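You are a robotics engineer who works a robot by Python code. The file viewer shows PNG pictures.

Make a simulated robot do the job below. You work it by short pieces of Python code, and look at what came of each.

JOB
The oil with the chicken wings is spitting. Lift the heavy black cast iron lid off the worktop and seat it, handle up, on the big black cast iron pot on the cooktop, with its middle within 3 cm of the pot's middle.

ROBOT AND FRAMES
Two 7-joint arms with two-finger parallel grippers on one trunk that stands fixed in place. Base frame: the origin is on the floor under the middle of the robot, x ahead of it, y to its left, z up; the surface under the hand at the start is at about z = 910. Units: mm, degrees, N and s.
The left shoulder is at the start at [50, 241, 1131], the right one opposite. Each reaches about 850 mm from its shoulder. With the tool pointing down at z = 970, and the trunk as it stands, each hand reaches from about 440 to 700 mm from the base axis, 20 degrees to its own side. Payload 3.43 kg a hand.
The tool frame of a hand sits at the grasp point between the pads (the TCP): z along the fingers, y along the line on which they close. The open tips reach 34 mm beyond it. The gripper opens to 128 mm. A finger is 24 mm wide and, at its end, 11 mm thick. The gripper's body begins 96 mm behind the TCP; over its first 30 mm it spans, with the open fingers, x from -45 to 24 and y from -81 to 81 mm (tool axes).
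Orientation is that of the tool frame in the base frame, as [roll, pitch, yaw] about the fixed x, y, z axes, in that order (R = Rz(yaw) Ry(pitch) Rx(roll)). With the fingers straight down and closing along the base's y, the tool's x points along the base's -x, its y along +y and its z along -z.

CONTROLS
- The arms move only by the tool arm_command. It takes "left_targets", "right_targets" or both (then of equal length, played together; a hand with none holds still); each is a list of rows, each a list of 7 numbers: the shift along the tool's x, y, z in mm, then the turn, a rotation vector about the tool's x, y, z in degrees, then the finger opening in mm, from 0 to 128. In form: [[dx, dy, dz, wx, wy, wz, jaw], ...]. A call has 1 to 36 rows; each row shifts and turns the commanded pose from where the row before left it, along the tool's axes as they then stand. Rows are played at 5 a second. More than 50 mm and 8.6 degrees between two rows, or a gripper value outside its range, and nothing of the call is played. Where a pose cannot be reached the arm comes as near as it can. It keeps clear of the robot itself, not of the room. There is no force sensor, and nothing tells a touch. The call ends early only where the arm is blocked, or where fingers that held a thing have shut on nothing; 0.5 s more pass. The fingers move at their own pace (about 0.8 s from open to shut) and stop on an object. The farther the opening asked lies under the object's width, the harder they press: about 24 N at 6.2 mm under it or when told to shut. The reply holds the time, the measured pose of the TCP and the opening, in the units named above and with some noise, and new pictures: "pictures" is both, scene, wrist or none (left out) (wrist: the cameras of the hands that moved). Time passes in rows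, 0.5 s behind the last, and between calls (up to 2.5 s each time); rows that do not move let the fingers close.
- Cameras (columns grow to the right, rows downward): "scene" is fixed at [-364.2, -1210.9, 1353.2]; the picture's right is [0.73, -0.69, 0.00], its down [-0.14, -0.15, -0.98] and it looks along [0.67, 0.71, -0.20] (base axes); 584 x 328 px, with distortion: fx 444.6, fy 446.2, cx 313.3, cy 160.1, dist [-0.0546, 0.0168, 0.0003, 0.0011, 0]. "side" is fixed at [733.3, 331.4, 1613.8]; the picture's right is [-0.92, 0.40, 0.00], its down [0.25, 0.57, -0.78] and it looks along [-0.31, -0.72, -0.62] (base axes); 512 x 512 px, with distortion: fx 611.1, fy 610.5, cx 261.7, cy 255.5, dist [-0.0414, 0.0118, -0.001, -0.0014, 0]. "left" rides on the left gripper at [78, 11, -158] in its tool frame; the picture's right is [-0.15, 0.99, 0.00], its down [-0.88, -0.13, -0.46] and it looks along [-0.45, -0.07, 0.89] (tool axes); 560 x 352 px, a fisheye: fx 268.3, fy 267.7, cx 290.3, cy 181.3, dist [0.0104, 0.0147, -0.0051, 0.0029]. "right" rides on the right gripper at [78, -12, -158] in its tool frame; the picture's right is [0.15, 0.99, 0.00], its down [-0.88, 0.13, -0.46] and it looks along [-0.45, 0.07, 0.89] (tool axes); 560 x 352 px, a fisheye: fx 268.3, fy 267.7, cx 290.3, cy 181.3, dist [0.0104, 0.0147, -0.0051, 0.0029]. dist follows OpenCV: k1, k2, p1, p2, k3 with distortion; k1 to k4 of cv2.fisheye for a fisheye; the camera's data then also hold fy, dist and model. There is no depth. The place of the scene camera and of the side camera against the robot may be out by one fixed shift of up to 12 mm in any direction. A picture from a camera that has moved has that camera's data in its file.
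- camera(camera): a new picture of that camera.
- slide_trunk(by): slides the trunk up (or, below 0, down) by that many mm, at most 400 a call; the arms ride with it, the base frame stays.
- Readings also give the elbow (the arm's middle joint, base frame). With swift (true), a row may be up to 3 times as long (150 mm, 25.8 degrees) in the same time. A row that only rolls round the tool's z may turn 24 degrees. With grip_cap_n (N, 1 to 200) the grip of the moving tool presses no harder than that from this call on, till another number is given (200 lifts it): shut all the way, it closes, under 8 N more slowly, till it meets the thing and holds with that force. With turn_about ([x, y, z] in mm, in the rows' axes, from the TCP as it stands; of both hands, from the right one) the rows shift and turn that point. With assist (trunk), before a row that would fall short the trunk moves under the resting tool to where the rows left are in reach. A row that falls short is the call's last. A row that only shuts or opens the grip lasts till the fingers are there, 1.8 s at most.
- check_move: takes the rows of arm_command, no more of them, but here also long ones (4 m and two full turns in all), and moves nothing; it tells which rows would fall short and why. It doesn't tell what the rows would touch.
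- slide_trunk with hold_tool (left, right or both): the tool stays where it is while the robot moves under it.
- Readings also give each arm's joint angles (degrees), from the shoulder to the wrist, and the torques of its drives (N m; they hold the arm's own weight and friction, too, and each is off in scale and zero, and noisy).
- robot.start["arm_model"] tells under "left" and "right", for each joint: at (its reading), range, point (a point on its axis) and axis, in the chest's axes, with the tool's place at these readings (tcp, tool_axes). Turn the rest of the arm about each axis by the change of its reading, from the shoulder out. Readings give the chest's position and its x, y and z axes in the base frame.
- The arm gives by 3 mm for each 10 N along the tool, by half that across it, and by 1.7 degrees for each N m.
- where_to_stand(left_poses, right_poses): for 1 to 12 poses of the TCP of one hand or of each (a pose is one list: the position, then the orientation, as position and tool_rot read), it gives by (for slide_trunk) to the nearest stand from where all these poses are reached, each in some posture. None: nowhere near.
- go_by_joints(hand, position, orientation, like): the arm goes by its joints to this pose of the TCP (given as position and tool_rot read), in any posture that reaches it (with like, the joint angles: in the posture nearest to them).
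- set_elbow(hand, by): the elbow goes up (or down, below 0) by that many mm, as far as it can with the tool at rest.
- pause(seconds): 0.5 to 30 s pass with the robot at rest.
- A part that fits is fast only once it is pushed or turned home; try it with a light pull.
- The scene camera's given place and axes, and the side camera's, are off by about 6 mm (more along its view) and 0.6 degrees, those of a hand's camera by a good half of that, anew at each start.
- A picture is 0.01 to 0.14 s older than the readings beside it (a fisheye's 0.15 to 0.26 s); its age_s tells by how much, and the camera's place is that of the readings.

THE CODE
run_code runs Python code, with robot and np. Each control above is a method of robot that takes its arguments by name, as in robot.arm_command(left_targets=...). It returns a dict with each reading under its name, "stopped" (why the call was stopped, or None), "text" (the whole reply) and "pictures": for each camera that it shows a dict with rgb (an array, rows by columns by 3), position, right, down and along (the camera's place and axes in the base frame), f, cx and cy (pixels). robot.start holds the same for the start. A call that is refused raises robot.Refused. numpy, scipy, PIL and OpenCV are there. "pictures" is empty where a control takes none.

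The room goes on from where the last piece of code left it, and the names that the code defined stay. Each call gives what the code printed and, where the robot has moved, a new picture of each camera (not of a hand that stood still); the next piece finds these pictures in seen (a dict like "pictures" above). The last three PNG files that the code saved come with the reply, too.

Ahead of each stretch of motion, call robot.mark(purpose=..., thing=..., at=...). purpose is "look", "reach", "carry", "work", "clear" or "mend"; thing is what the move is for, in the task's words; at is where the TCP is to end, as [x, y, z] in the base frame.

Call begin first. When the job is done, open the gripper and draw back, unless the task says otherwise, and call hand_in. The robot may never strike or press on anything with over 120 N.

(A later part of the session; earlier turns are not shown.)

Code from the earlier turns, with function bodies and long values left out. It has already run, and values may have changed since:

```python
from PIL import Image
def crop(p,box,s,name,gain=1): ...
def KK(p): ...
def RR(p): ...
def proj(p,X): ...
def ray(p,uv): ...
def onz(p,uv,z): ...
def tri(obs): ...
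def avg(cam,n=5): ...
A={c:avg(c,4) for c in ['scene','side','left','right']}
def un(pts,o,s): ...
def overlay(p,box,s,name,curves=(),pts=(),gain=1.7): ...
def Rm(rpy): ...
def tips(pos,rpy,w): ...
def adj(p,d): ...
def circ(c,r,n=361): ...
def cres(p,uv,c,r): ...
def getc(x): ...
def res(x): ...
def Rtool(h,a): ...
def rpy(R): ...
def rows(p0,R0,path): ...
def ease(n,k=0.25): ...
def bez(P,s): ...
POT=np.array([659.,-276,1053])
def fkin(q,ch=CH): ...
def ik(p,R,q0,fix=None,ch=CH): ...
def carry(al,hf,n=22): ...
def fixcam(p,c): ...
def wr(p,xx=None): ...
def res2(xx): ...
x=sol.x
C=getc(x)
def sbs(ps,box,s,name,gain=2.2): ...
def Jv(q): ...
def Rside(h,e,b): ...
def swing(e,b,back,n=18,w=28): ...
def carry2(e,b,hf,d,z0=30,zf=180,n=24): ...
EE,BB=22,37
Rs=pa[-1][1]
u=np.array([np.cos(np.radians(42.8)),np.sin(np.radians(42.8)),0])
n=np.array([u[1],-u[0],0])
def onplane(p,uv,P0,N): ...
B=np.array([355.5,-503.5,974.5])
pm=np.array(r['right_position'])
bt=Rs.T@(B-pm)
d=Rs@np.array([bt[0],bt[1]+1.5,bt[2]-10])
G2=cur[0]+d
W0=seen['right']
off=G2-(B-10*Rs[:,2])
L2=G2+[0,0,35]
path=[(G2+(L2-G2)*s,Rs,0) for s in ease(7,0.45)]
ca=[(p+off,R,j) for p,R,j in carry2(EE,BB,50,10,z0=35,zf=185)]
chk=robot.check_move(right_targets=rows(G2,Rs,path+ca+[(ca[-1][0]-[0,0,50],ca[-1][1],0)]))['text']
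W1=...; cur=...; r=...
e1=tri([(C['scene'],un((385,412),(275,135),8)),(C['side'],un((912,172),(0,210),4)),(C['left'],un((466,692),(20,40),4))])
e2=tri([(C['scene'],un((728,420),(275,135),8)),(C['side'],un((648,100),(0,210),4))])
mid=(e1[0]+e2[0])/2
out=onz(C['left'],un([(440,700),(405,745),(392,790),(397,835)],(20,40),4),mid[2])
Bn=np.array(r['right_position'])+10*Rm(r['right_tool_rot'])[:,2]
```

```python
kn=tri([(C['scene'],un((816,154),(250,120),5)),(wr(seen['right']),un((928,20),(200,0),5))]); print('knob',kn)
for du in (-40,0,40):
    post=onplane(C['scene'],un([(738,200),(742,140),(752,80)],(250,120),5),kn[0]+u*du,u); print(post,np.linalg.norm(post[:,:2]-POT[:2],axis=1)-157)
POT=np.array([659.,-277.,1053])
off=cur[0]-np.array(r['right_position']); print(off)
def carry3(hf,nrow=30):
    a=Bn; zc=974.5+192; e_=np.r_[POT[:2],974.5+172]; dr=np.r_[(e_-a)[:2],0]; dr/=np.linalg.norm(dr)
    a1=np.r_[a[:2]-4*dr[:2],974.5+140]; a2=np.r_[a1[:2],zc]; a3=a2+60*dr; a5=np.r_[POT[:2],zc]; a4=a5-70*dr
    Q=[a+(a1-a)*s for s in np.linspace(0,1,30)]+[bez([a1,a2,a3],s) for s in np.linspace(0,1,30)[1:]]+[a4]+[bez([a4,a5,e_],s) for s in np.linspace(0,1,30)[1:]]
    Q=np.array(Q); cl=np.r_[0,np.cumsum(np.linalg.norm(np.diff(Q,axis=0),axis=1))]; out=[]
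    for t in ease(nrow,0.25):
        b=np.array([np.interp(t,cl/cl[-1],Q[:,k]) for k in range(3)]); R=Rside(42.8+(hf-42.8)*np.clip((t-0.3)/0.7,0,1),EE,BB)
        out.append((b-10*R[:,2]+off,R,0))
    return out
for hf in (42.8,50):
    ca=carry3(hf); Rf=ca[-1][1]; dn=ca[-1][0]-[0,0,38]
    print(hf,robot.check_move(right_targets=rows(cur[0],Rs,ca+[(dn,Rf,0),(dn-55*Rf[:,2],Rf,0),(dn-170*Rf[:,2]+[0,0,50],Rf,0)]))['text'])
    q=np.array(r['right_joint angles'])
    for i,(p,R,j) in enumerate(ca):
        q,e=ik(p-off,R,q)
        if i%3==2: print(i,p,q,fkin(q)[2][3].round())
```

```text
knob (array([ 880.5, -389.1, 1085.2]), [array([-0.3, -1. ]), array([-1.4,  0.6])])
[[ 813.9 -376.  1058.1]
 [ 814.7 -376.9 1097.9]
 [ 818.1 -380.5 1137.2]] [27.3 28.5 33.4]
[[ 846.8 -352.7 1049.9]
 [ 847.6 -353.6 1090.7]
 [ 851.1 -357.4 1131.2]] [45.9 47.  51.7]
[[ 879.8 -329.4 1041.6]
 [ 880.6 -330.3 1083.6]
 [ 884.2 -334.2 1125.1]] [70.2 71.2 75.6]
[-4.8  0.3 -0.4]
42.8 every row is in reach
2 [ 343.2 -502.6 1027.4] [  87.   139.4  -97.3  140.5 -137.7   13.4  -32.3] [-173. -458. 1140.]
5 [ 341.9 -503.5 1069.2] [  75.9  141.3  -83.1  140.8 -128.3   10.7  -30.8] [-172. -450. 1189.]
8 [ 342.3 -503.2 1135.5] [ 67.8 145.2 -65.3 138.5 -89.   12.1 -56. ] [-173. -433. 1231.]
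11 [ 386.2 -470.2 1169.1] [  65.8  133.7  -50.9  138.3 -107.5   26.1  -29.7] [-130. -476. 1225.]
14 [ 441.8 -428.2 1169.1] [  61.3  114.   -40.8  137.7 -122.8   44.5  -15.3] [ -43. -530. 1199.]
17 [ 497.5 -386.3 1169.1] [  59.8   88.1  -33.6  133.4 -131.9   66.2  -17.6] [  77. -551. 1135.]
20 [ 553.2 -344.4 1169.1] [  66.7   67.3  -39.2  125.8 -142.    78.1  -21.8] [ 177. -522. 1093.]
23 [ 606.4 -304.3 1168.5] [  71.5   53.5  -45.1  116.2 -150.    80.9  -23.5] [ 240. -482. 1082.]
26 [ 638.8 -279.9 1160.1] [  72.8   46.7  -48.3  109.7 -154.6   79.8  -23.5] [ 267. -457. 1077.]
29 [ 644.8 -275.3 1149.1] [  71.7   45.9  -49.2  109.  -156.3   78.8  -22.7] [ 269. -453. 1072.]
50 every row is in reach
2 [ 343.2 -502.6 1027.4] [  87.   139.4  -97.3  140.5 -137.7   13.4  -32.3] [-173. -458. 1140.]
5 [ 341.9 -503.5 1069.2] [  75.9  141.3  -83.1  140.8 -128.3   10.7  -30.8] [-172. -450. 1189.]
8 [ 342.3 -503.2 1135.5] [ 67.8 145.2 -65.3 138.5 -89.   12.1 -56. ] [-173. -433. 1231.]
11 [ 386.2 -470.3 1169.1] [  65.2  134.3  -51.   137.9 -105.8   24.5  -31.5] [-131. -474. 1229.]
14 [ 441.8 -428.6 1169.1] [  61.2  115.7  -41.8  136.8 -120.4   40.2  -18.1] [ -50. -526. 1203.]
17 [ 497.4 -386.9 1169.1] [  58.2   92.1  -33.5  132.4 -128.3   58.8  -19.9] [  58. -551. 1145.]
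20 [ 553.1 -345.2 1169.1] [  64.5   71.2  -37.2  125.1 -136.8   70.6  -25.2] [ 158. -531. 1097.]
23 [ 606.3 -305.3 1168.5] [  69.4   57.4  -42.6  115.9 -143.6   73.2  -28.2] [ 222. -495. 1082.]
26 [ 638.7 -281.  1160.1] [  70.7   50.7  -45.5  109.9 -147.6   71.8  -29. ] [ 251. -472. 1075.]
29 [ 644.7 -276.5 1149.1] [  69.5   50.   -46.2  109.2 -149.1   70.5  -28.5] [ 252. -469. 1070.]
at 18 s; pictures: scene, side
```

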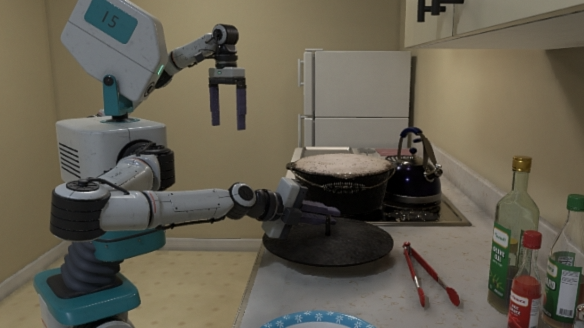

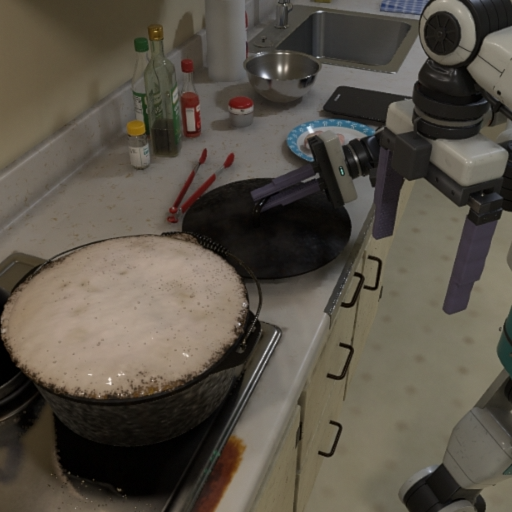

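```python
ca=carry3(54,34); Rf=ca[-1][1]; dn=ca[-1][0]-[0,0,38]
chk=robot.check_move(right_targets=rows(cur[0],Rs,ca+[(dn,Rf,0),(dn-100*Rf[:,2],Rf,0)]))['text']; print(chk)
if chk.startswith('every'):
    robot.mark(purpose='carry',thing='black cast iron lid',at=[649.,-277.,1118.])
    r=robot.arm_command(right_targets=rows(cur[0],Rs,ca),pictures='wrist'); print(r['text']); cur=ca[-1]
    Bn=np.array(r['right_position'])+10*Rm(r['right_tool_rot'])[:,2]; print(Bn,np.array(rpy(Rf)))
    sbs([W1,r['pictures']['right']],(200,60,360,270),4,'a.png')
```

```text
every row is in reach
clock: 25.1
left_position: [369.1, -68.6, 1212.3]
left_tool_rot: [-180.0, -0.2, -179.9]
left_width: 128.0
left_joint angles: [133.1, -4.4, -86.7, 61.6, -50.5, 108.3, -106.0]
left_joint torques: [11.79, 4.59, 5.56, -2.62, -0.02, -0.1, 0.05]
left_elbow: [275.9, 200.5, 1341.8]
right_position: [649.9, -277.7, 1144.0]
right_tool_rot: [108.6, -13.1, 88.5]
right_width: 12.9
right_joint angles: [65.8, 50.4, -41.4, 109.3, -145.5, 67.9, -34.0]
right_joint torques: [25.26, 2.78, 16.36, 5.06, -4.41, -5.51, -0.09]
right_elbow: [243.7, -470.3, 1059.4]
right joints allow a turn about the tool's z of: [240.0, -160.0]
trunk travel left (down, up): [-303.0, 98.0]
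chest position: [3.6, -0.4, 1132.4]
chest axes: [[1.0, 0.0, -0.0028], [0.0, 1.0, 0.0012], [0.0028, -0.0012, 1.0]]
[ 659.4 -277.2 1140.9] [107.9 -13.   88.9]
at 25 s; pictures: scene, right, side, a.png
```

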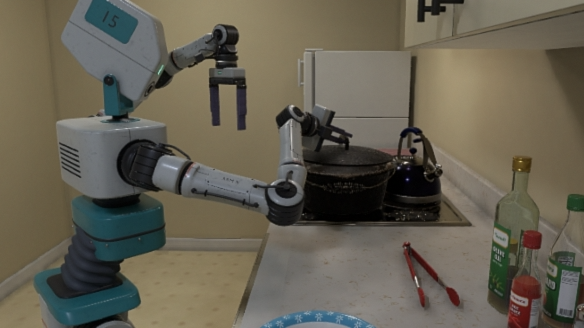

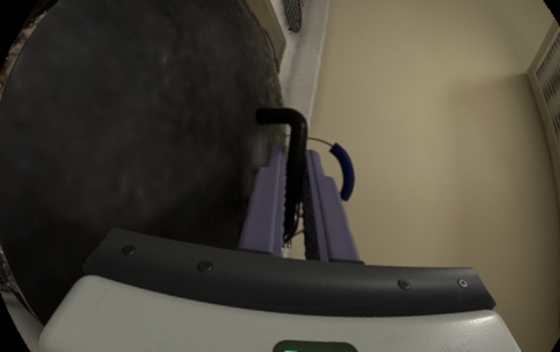

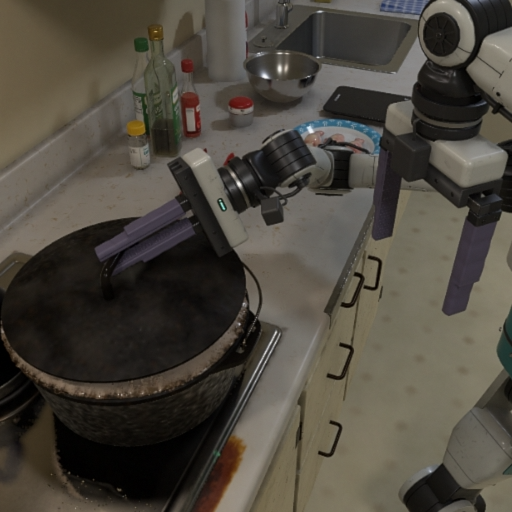

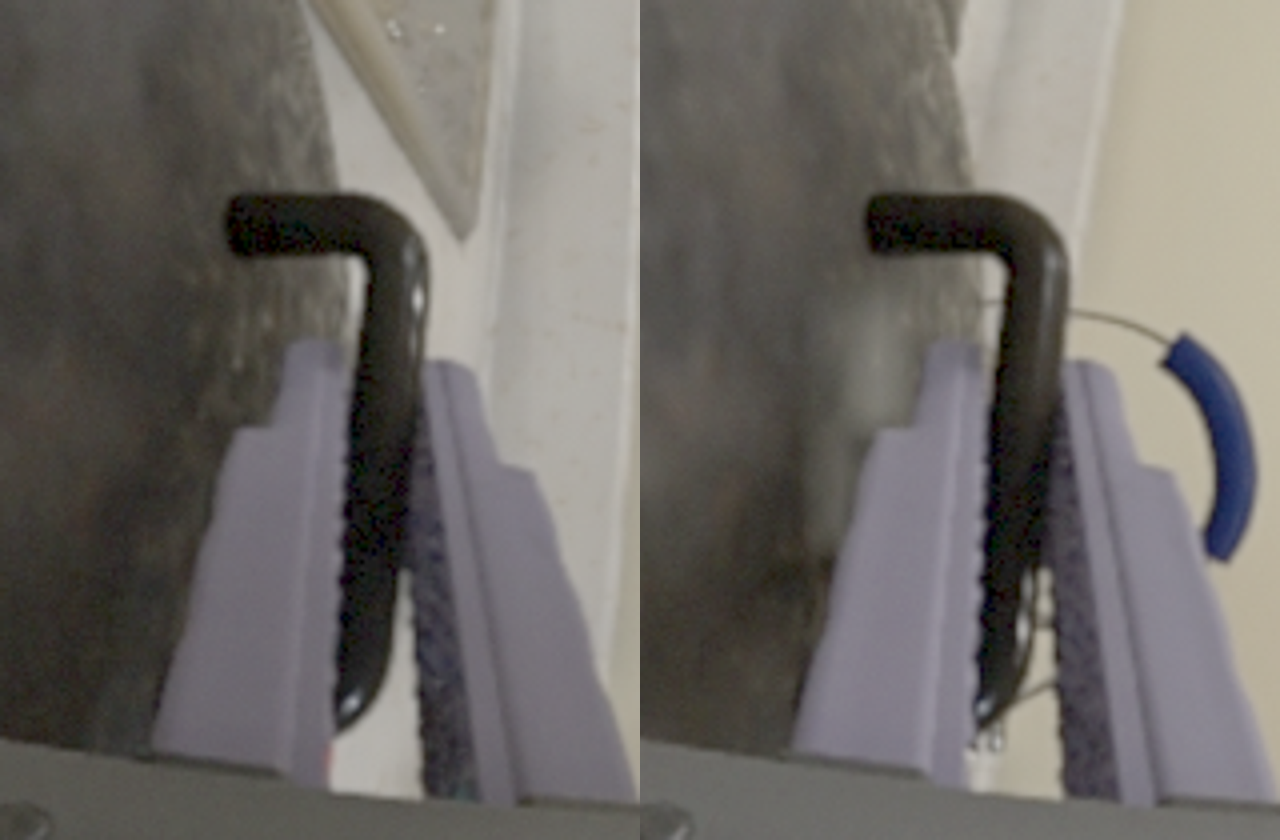

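```python
A4={c:avg(c,4) for c in ['scene','side']}
LC=Bn-[0,0,58]
cv2=[circ(LC,157),circ(x[31:34],x[34])]
overlay(fixcam(A4['side'],'side'),(0,190,300,470),4,'a.png',cv2,gain=2)
overlay(fixcam(A4['scene'],'scene'),(275,120,415,230),8,'b.png',cv2,gain=2)
crop(A4['scene'],(275,120,415,230),8,'c.png',2)
```

```text
Traceback (most recent call last):
  File "code23", line 5, in <module>
    overlay(fixcam(A4['side'],'side'),(0,190,300,470),4,'a.png',cv2,gain=2)
    ~~~~~~~^^^^^^^^^^^^^^^^^^^^^^^^^^^^^^^^^^^^^^^^^^^^^^^^^^^^^^^^^^^^^^^^
  File "code4", line 9, in overlay
    uv=(proj(p,c)-np.array(box[:2])+0.5)*s-0.5
        ~~~~^^^^^
  File "code2", line 13, in proj
    return cv2.projectPoints(c,np.zeros(3),np.zeros(3),KK(p),np.array(p['dist'],float))[0].reshape(-1,2)
           ^^^^^^^^^^^^^^^^^
AttributeError: 'list' object has no attribute 'projectPoints'
at 25 s; pictures: none, as the robot has not moved
```

```python
cur2=cv2; import cv2
overlay(fixcam(A4['side'],'side'),(0,190,300,470),4,'a.png',cur2,gain=2)
overlay(fixcam(A4['scene'],'scene'),(275,120,415,230),8,'b.png',cur2,gain=2)
crop(A4['scene'],(275,120,415,230),8,'c.png',2)
```

```text
at 25 s; pictures: a.png, b.png, c.png
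```

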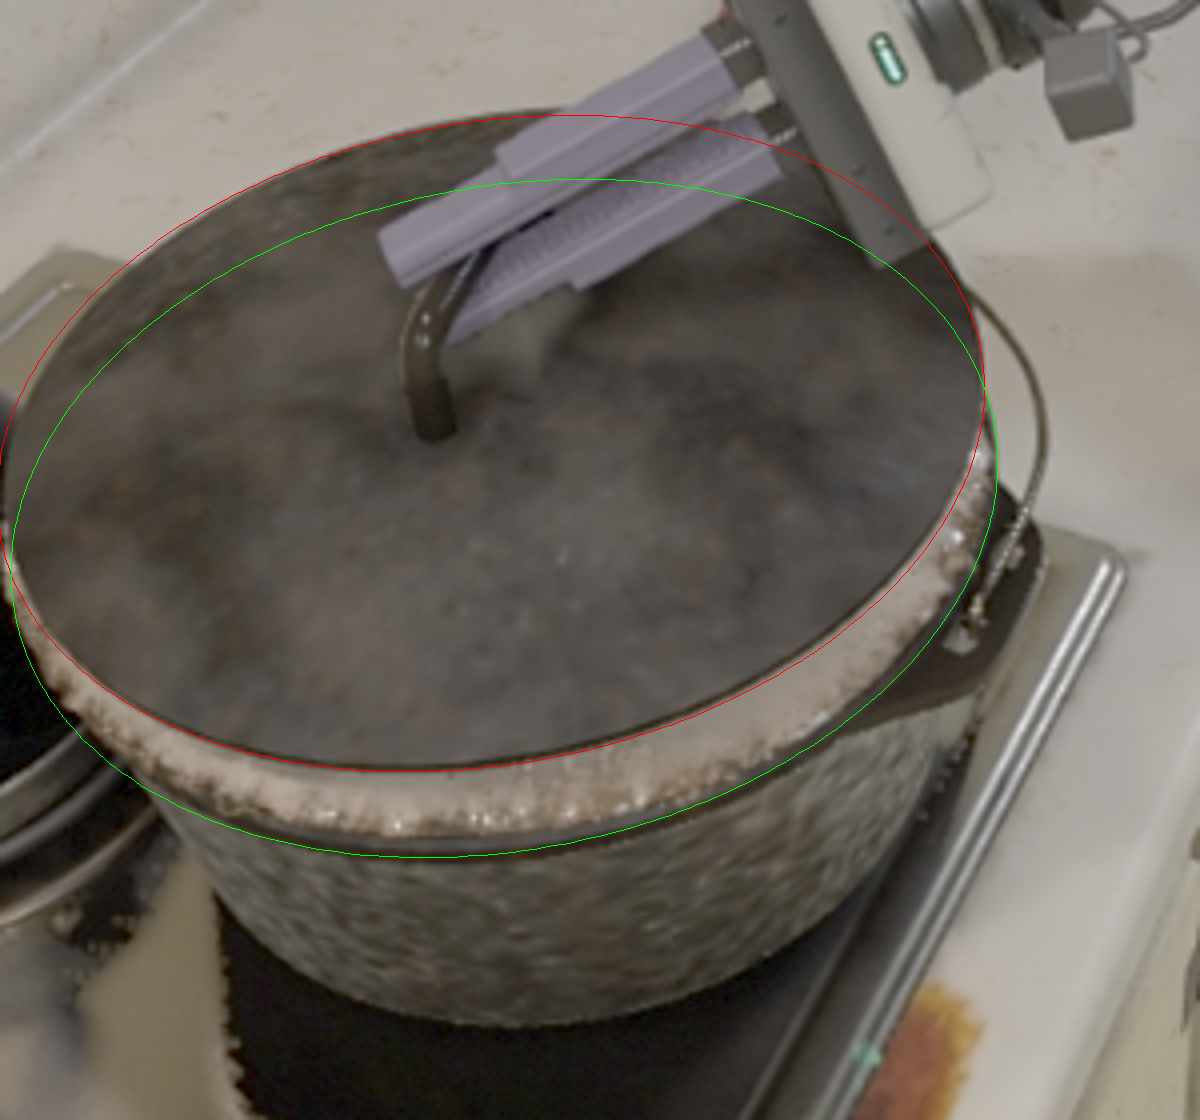

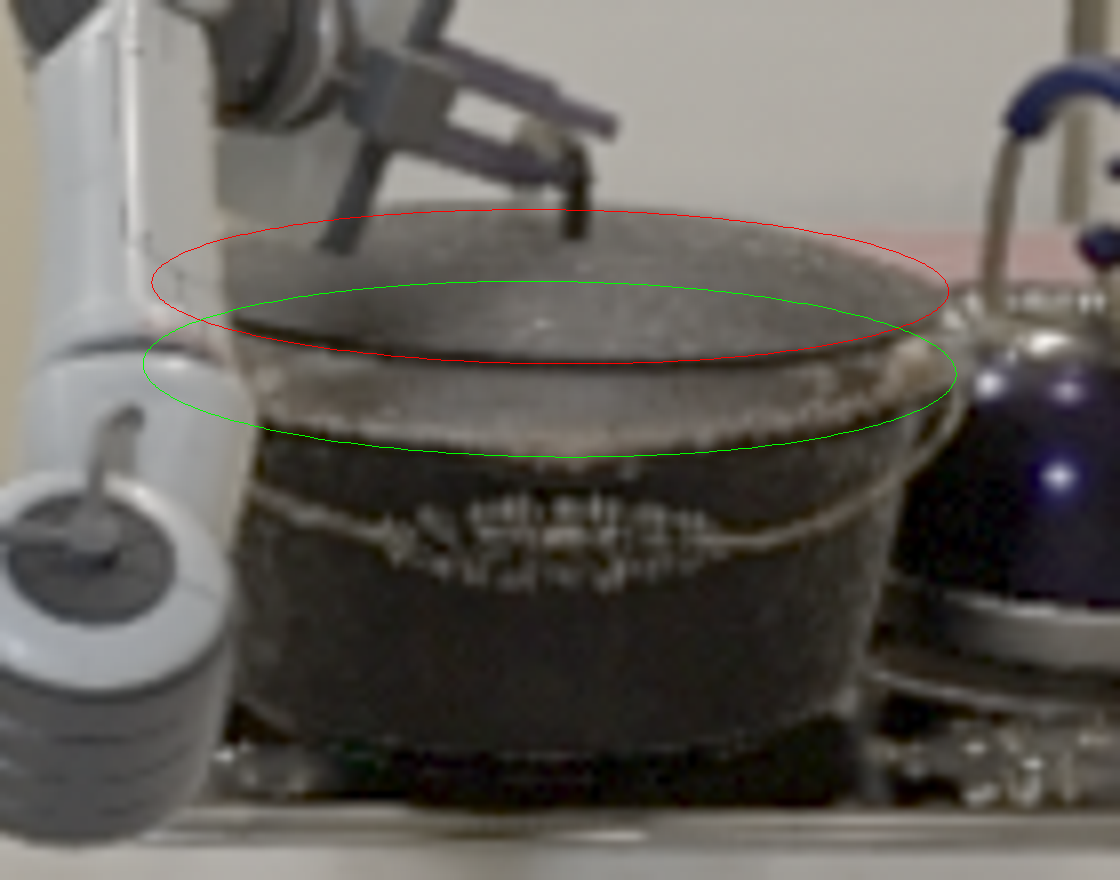

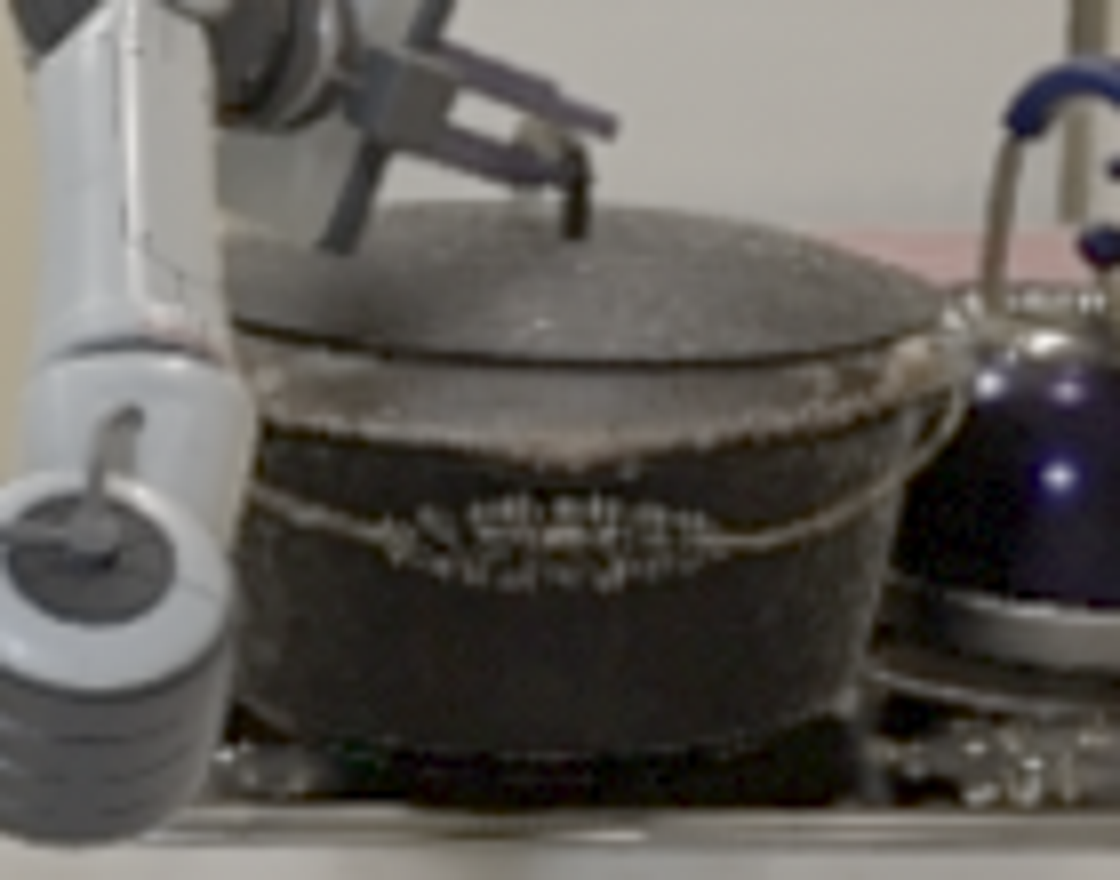

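```python
rH=r; D=cur[0]-1.2*n-np.array([0,0,30])
path=[(cur[0]+(D-cur[0])*s,Rf,0) for s in (0.08,0.25,0.45,0.62,0.75,0.85,0.92,0.97,1)]
robot.mark(purpose='carry',thing='black cast iron lid',at=[649.,-277.,1117.])
r=robot.arm_command(right_targets=rows(cur[0],Rf,path)); print(r['text']); cur=path[-1]
J=Jv(np.array(r['right_joint angles'])); print('dF',np.linalg.lstsq(J,np.array(r['right_joint torques'])-np.array(rH['right_joint torques']),rcond=None)[0])
```

```text
clock: 26.9
left_position: [368.7, -69.2, 1211.7]
left_tool_rot: [-180.0, -0.1, -179.9]
left_width: 128.0
left_joint angles: [133.0, -4.4, -86.7, 61.6, -50.5, 108.3, -106.0]
left_joint torques: [11.6, 4.53, 5.64, -2.56, -0.02, -0.09, 0.05]
left_elbow: [275.9, 200.5, 1341.8]
right_position: [648.1, -276.7, 1120.1]
right_tool_rot: [108.5, -13.1, 88.5]
right_width: 12.9
right_joint angles: [62.1, 51.3, -41.8, 110.6, -148.2, 65.6, -32.0]
right_joint torques: [20.68, 3.09, 14.14, 5.32, -3.63, -4.44, 0.01]
right_elbow: [236.1, -473.4, 1047.2]
right joints allow a turn about the tool's z of: [240.0, -160.0]
trunk travel left (down, up): [-303.0, 98.0]
chest position: [2.2, -1.4, 1132.5]
chest axes: [[1.0, 0.0, -0.0021], [0.0, 1.0, 0.0009], [0.0021, -0.0009, 1.0]]
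dF [-6.3 -0.6 -6.5]
at 27 s; pictures: scene, right, side
```

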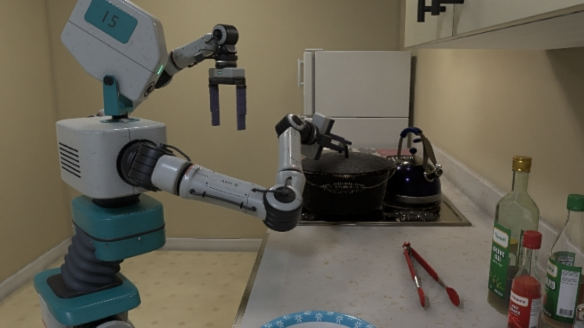

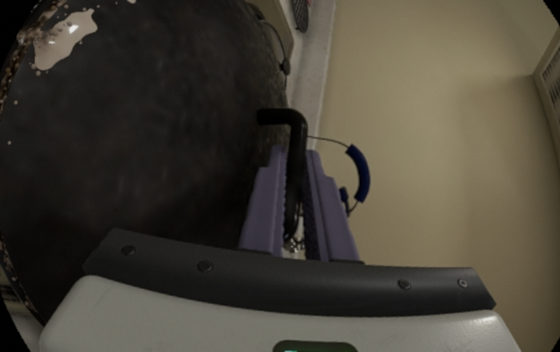

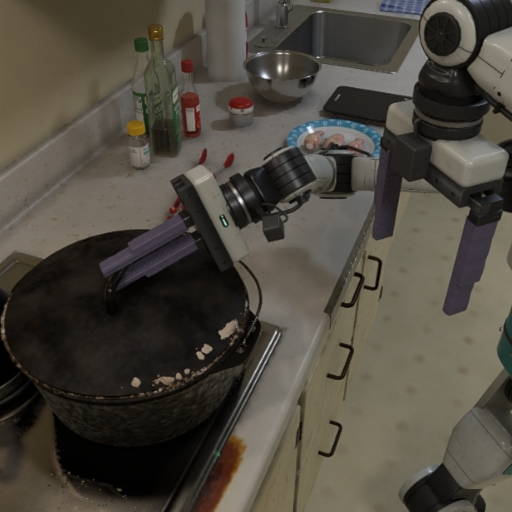

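```python
D=cur[0]-np.array([0,0,5])
path=[(cur[0]+(D-cur[0])*s,Rf,0) for s in (0.35,0.7,1)]
r=robot.arm_command(right_targets=rows(cur[0],Rf,path),pictures='both'); print(r['text']); cur=path[-1]
J=Jv(np.array(r['right_joint angles'])); print('dF',np.linalg.lstsq(J,np.array(r['right_joint torques'])-np.array(rH['right_joint torques']),rcond=None)[0])
A5={c:avg(c,3) for c in ['scene','side']}
crop(A5['side'],(0,190,300,470),4,'a.png',2)
crop(A5['scene'],(275,120,415,230),8,'c.png',2)
```

```text
clock: 27.7
left_position: [368.2, -68.9, 1211.9]
left_tool_rot: [-180.0, -0.1, -179.9]
left_width: 128.0
left_joint angles: [133.0, -4.4, -86.7, 61.6, -50.5, 108.3, -106.0]
left_joint torques: [11.77, 4.61, 5.6, -2.45, -0.04, -0.11, 0.05]
left_elbow: [275.9, 200.5, 1341.8]
right_position: [648.0, -276.7, 1120.0]
right_tool_rot: [107.9, -12.8, 88.6]
right_width: 12.9
right_joint angles: [61.7, 51.4, -41.8, 110.8, -149.0, 65.1, -31.9]
right_joint torques: [16.35, 3.41, 10.62, 4.29, -2.21, -3.01, 0.13]
right_elbow: [236.8, -473.7, 1048.8]
right joints allow a turn about the tool's z of: [240.0, -200.0]
trunk travel left (down, up): [-303.0, 98.0]
chest position: [1.7, -1.0, 1132.6]
chest axes: [[1.0, 0.0, -0.0015], [0.0, 1.0, 0.0005], [0.0015, -0.0005, 1.0]]
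dF [ -8.4  -1.1 -14.1]
at 28 s; pictures: scene, side, a.png, c.png
```

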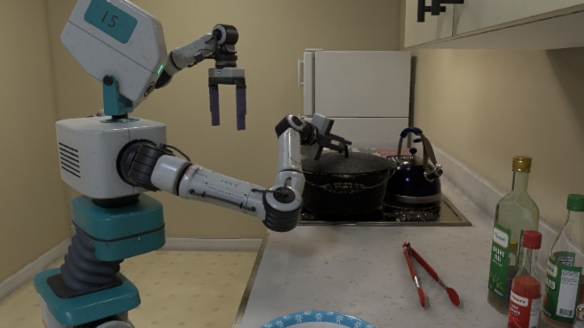

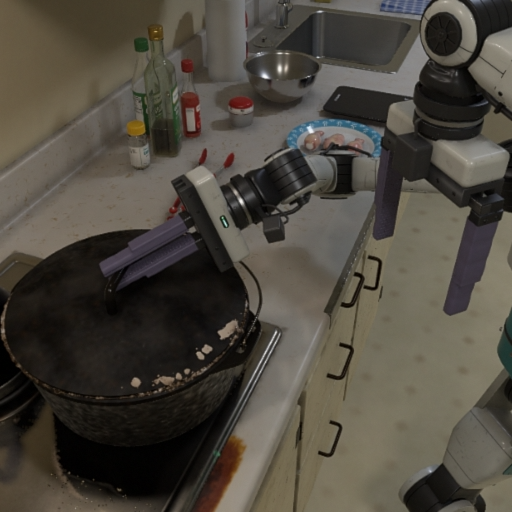

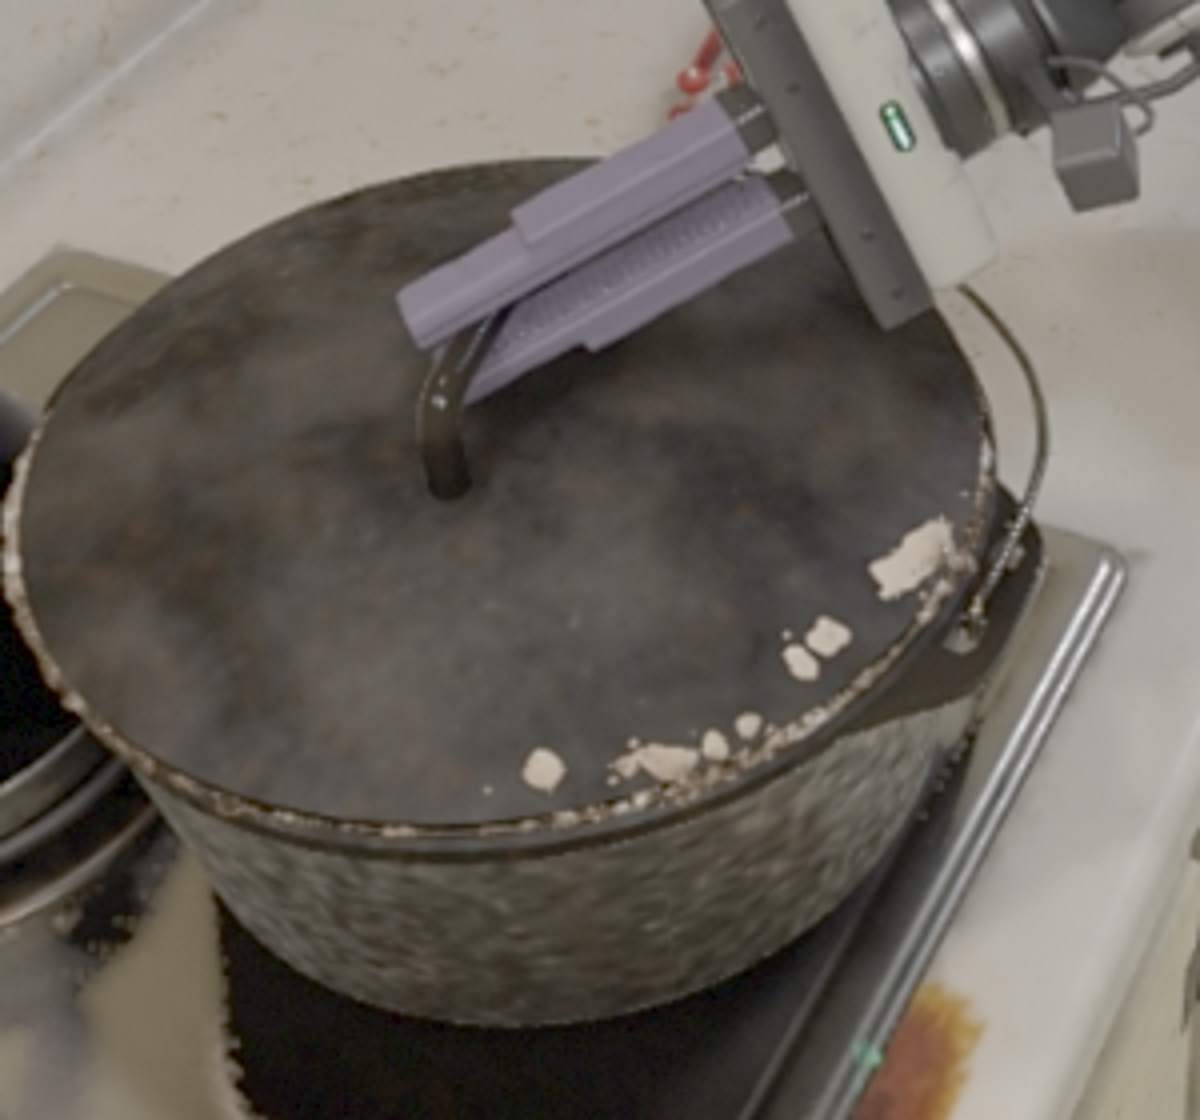

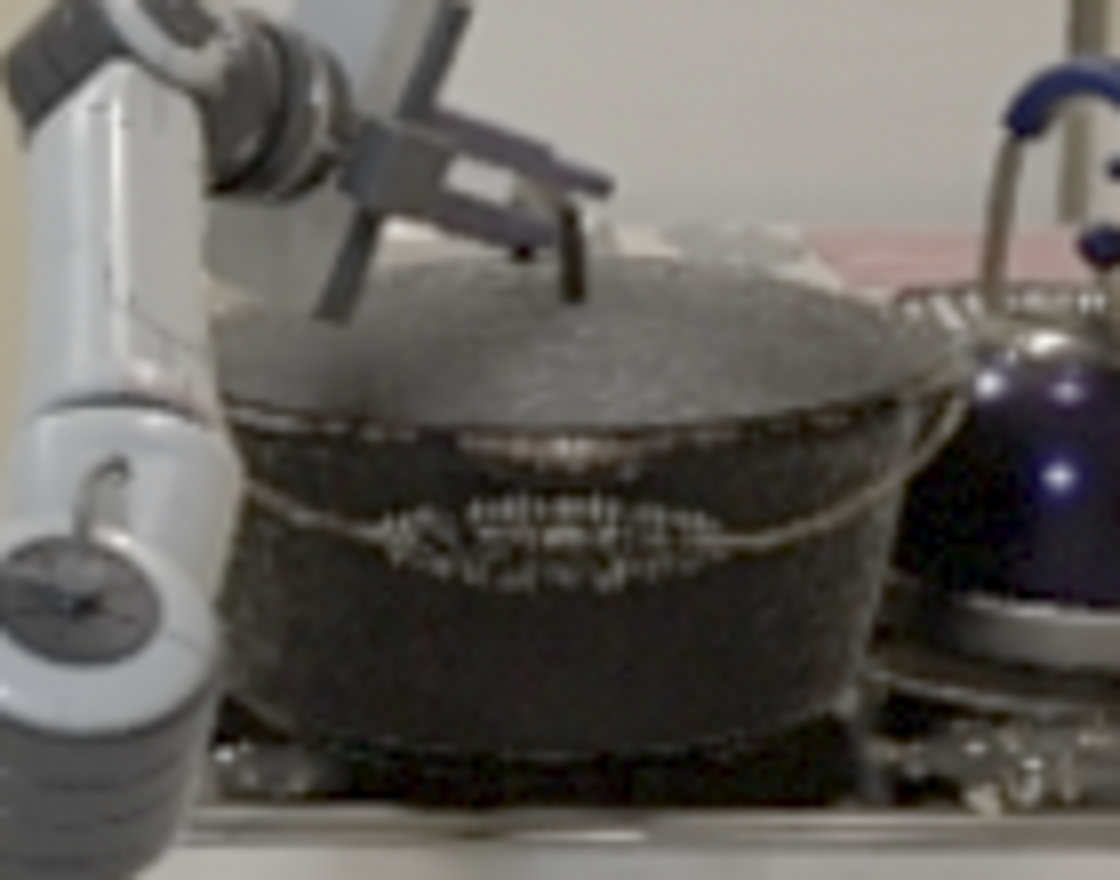

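```python
Bf=np.array(r['right_position'])+10*Rm(r['right_tool_rot'])[:,2]
robot.mark(purpose='clear',thing='black cast iron lid',at=[480.,-300.,1190.])
r=robot.arm_command(right_targets=[[0,0,0,0,0,0,24]]); print(r['text'])
print('bar in tool',Rm(r['right_tool_rot']).T@(Bf-np.array(r['right_position'])),cur[0])
```

```text
clock: 29.0
left_position: [366.6, -68.9, 1211.8]
left_tool_rot: [-179.9, -0.1, 180.0]
left_width: 128.0
left_joint angles: [133.0, -4.4, -86.7, 61.6, -50.5, 108.2, -106.0]
left_joint torques: [12.17, 3.97, 5.58, -2.71, -0.01, -0.06, 0.06]
left_elbow: [275.9, 200.5, 1341.8]
right_position: [645.6, -276.7, 1119.4]
right_tool_rot: [107.8, -13.1, 88.7]
right_width: 23.6
right_joint angles: [61.1, 51.6, -41.7, 111.0, -149.2, 64.6, -31.5]
right_joint torques: [9.16, 3.09, 4.97, 1.25, -0.37, -0.49, 0.02]
right_elbow: [234.7, -476.1, 1048.3]
right joints allow a turn about the tool's z of: [240.0, -200.0]
trunk travel left (down, up): [-303.0, 98.0]
chest position: [-1.0, 0.4, 1131.6]
chest axes: [[1.0, 0.0, 0.0002], [0.0, 1.0, -0.0001], [-0.0002, 0.0001, 1.0]]
bar in tool [ 0.2  1.3 12.1] [ 643.9 -276.3 1114.1]
at 29 s; pictures: scene, right, side
```

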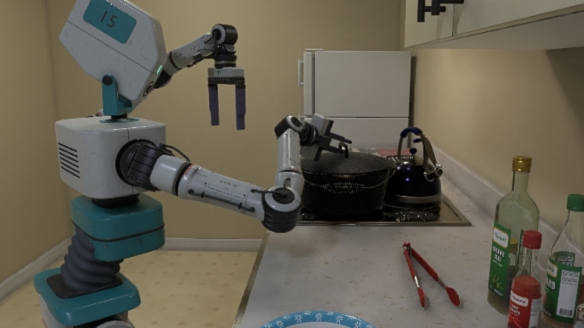

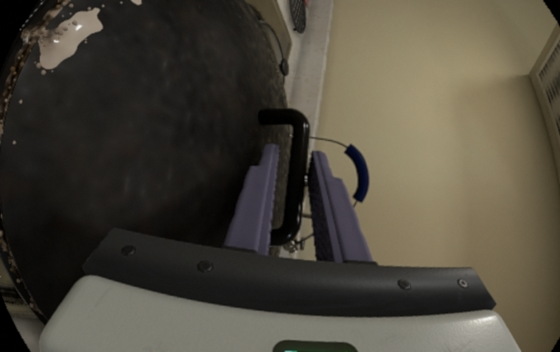

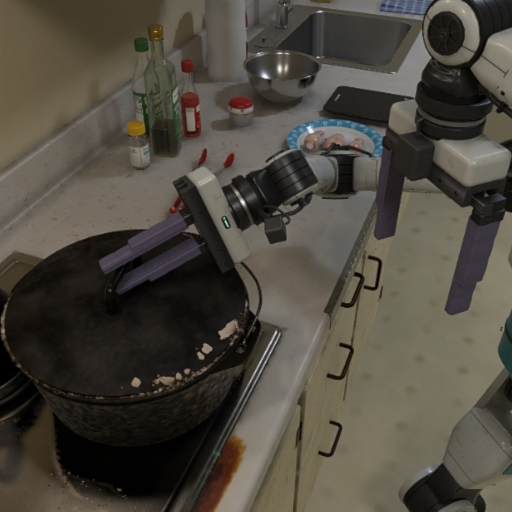

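```python
pm=np.array(r['right_position']); path=[]
for dd in (4,12,24,40,60,84,110,136,160,180,193,200):
    k=np.clip((dd-45)/155,0,1)
    path.append((cur[0]-dd*Rf[:,2]+Rf[:,1]*1.5*min(1,dd/12)+np.array([0,-30,35])*k,Rf,24+104*k))
rw=rows(cur[0],Rf,path); chk=robot.check_move(right_targets=rw)['text']; print(chk)
q=np.array(r['right_joint angles'])
for p,R,j in path: q,e=ik(p,R,q)
el=fkin(q)[2][3]; print(q,el)
if chk.startswith('every') and el[2]>1000:
    robot.mark(purpose='clear',thing='black cast iron lid',at=[float(v) for v in pm+path[-1][0]-cur[0]])
    r=robot.arm_command(right_targets=rw); print(r['text']); cur=path[-1]
    A6={c:avg(c,3) for c in ['scene','side']}
    cc=[circ([657.6,-276.2,1059],157),circ(x[31:34],x[34])]
    overlay(fixcam(A6['side'],'side'),(0,190,300,470),4,'a.png',cc,gain=2)
    crop(A6['scene'],(275,120,415,230),8,'c.png',2)
```

```text
every row is in reach
[  63.6   85.3  -22.   139.4 -115.4   71.8  -24. ] [  87.5 -549.5 1133. ]
clock: 32.5
left_position: [366.5, -69.1, 1212.1]
left_tool_rot: [-179.9, -0.1, 180.0]
left_width: 128.0
left_joint angles: [133.1, -4.4, -86.7, 61.6, -50.5, 108.3, -106.0]
left_joint torques: [11.88, 4.4, 5.58, -2.73, -0.05, -0.07, 0.04]
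left_elbow: [275.9, 200.5, 1341.8]
right_position: [455.6, -318.3, 1210.7]
right_tool_rot: [108.0, -13.3, 88.8]
right_width: 128.2
right_joint angles: [61.8, 84.9, -20.4, 138.9, -115.7, 71.8, -24.4]
right_joint torques: [4.44, 4.17, 4.6, -2.29, -0.65, -0.72, -0.03]
right_elbow: [89.6, -547.3, 1134.0]
right joints allow a turn about the tool's z of: [220.0, -140.0]
trunk travel left (down, up): [-303.0, 98.0]
chest position: [-1.1, 0.2, 1131.6]
chest axes: [[1.0, 0.0, 0.0002], [0.0, 1.0, 0.0001], [-0.0002, -0.0001, 1.0]]
at 32 s; pictures: scene, right, side, a.png, c.png
```

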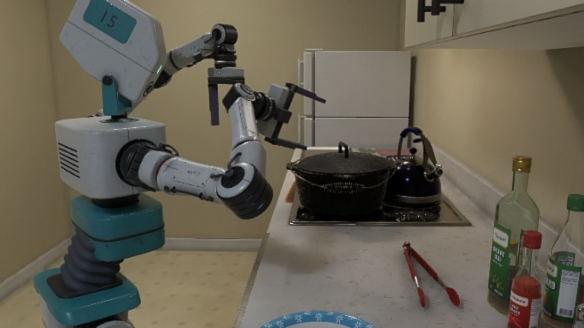

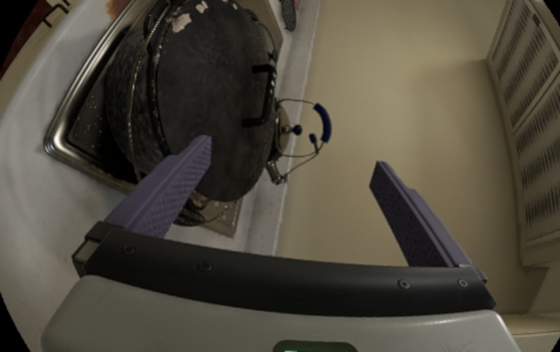

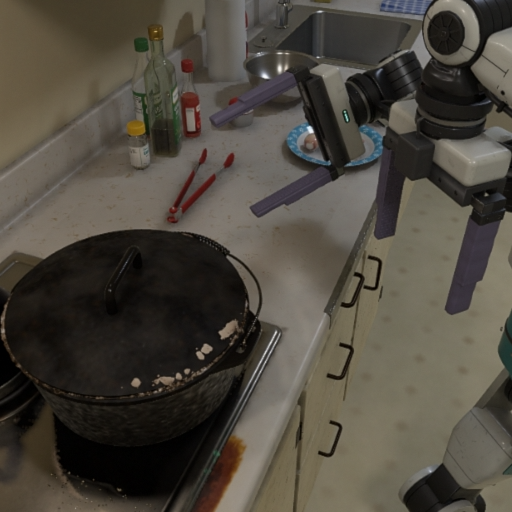

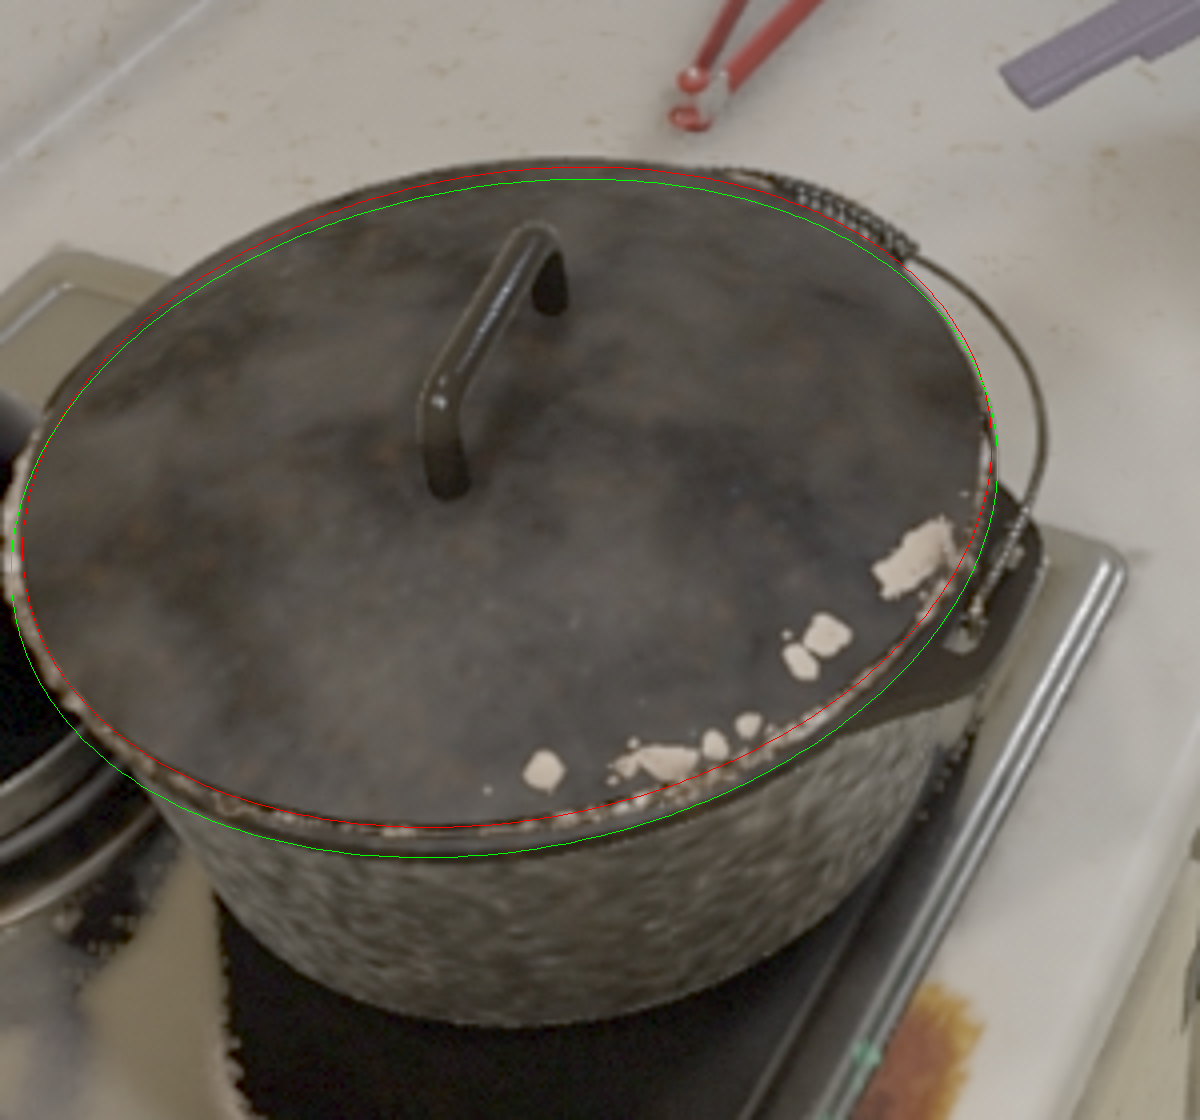

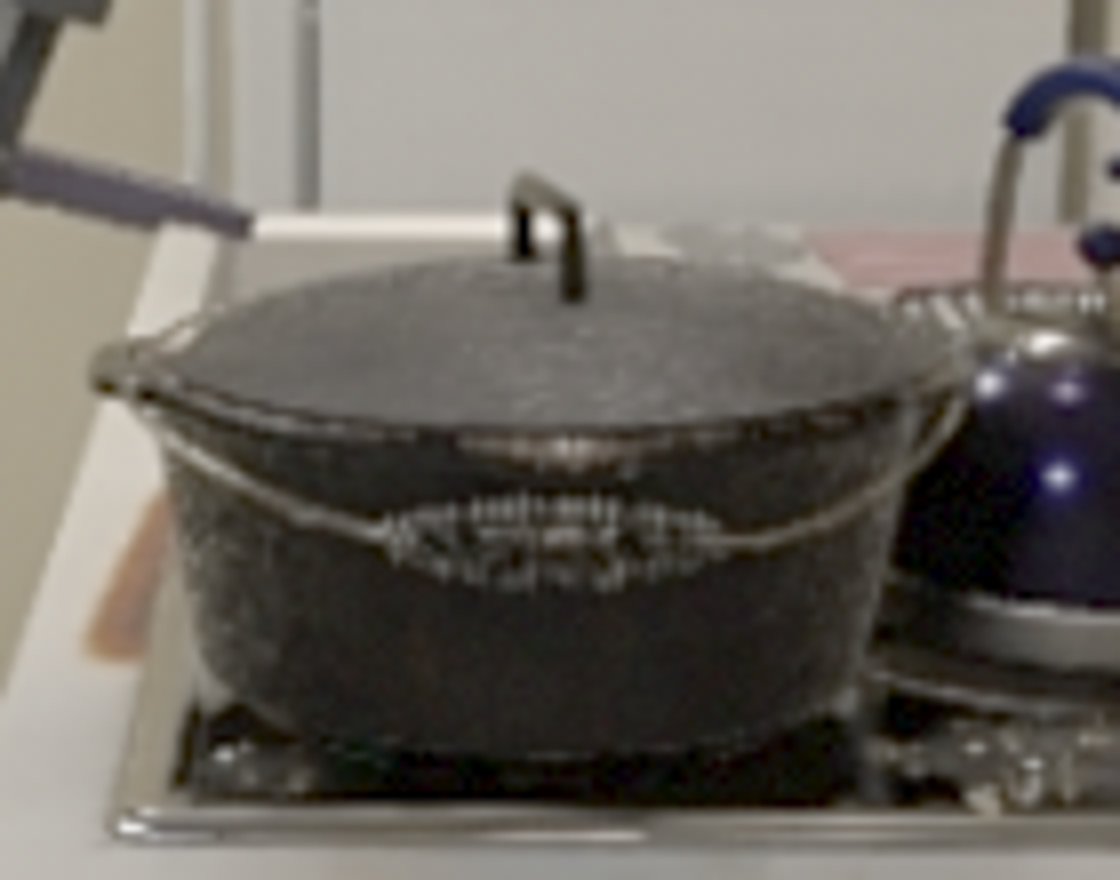

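```python
A6['right']=avg('right',6)
crop(A6['right'],(90,0,300,230),5,'a.png',2.4)
overlay(wr(A6['right']),(90,0,300,230),5,'b.png',cc,gain=2.4)
for c in ('side','scene'):
    print(c,np.abs(A6[c]['rgb']-A[c]['rgb']).mean())
d_=np.abs(A6['side']['rgb']-A['side']['rgb']).mean(2); e_=np.abs(A6['scene']['rgb']-A['scene']['rgb']).mean(2)
im=np.zeros((512,512+584)); im[:,:512]=d_; im[:328,512:]=e_
Image.fromarray(np.clip(im*5,0,255).astype(np.uint8)).save('c.png')
```

```text
side 19.630689091152615
scene 9.789184602034375
at 32 s; pictures: a.png, b.png, c.png
```

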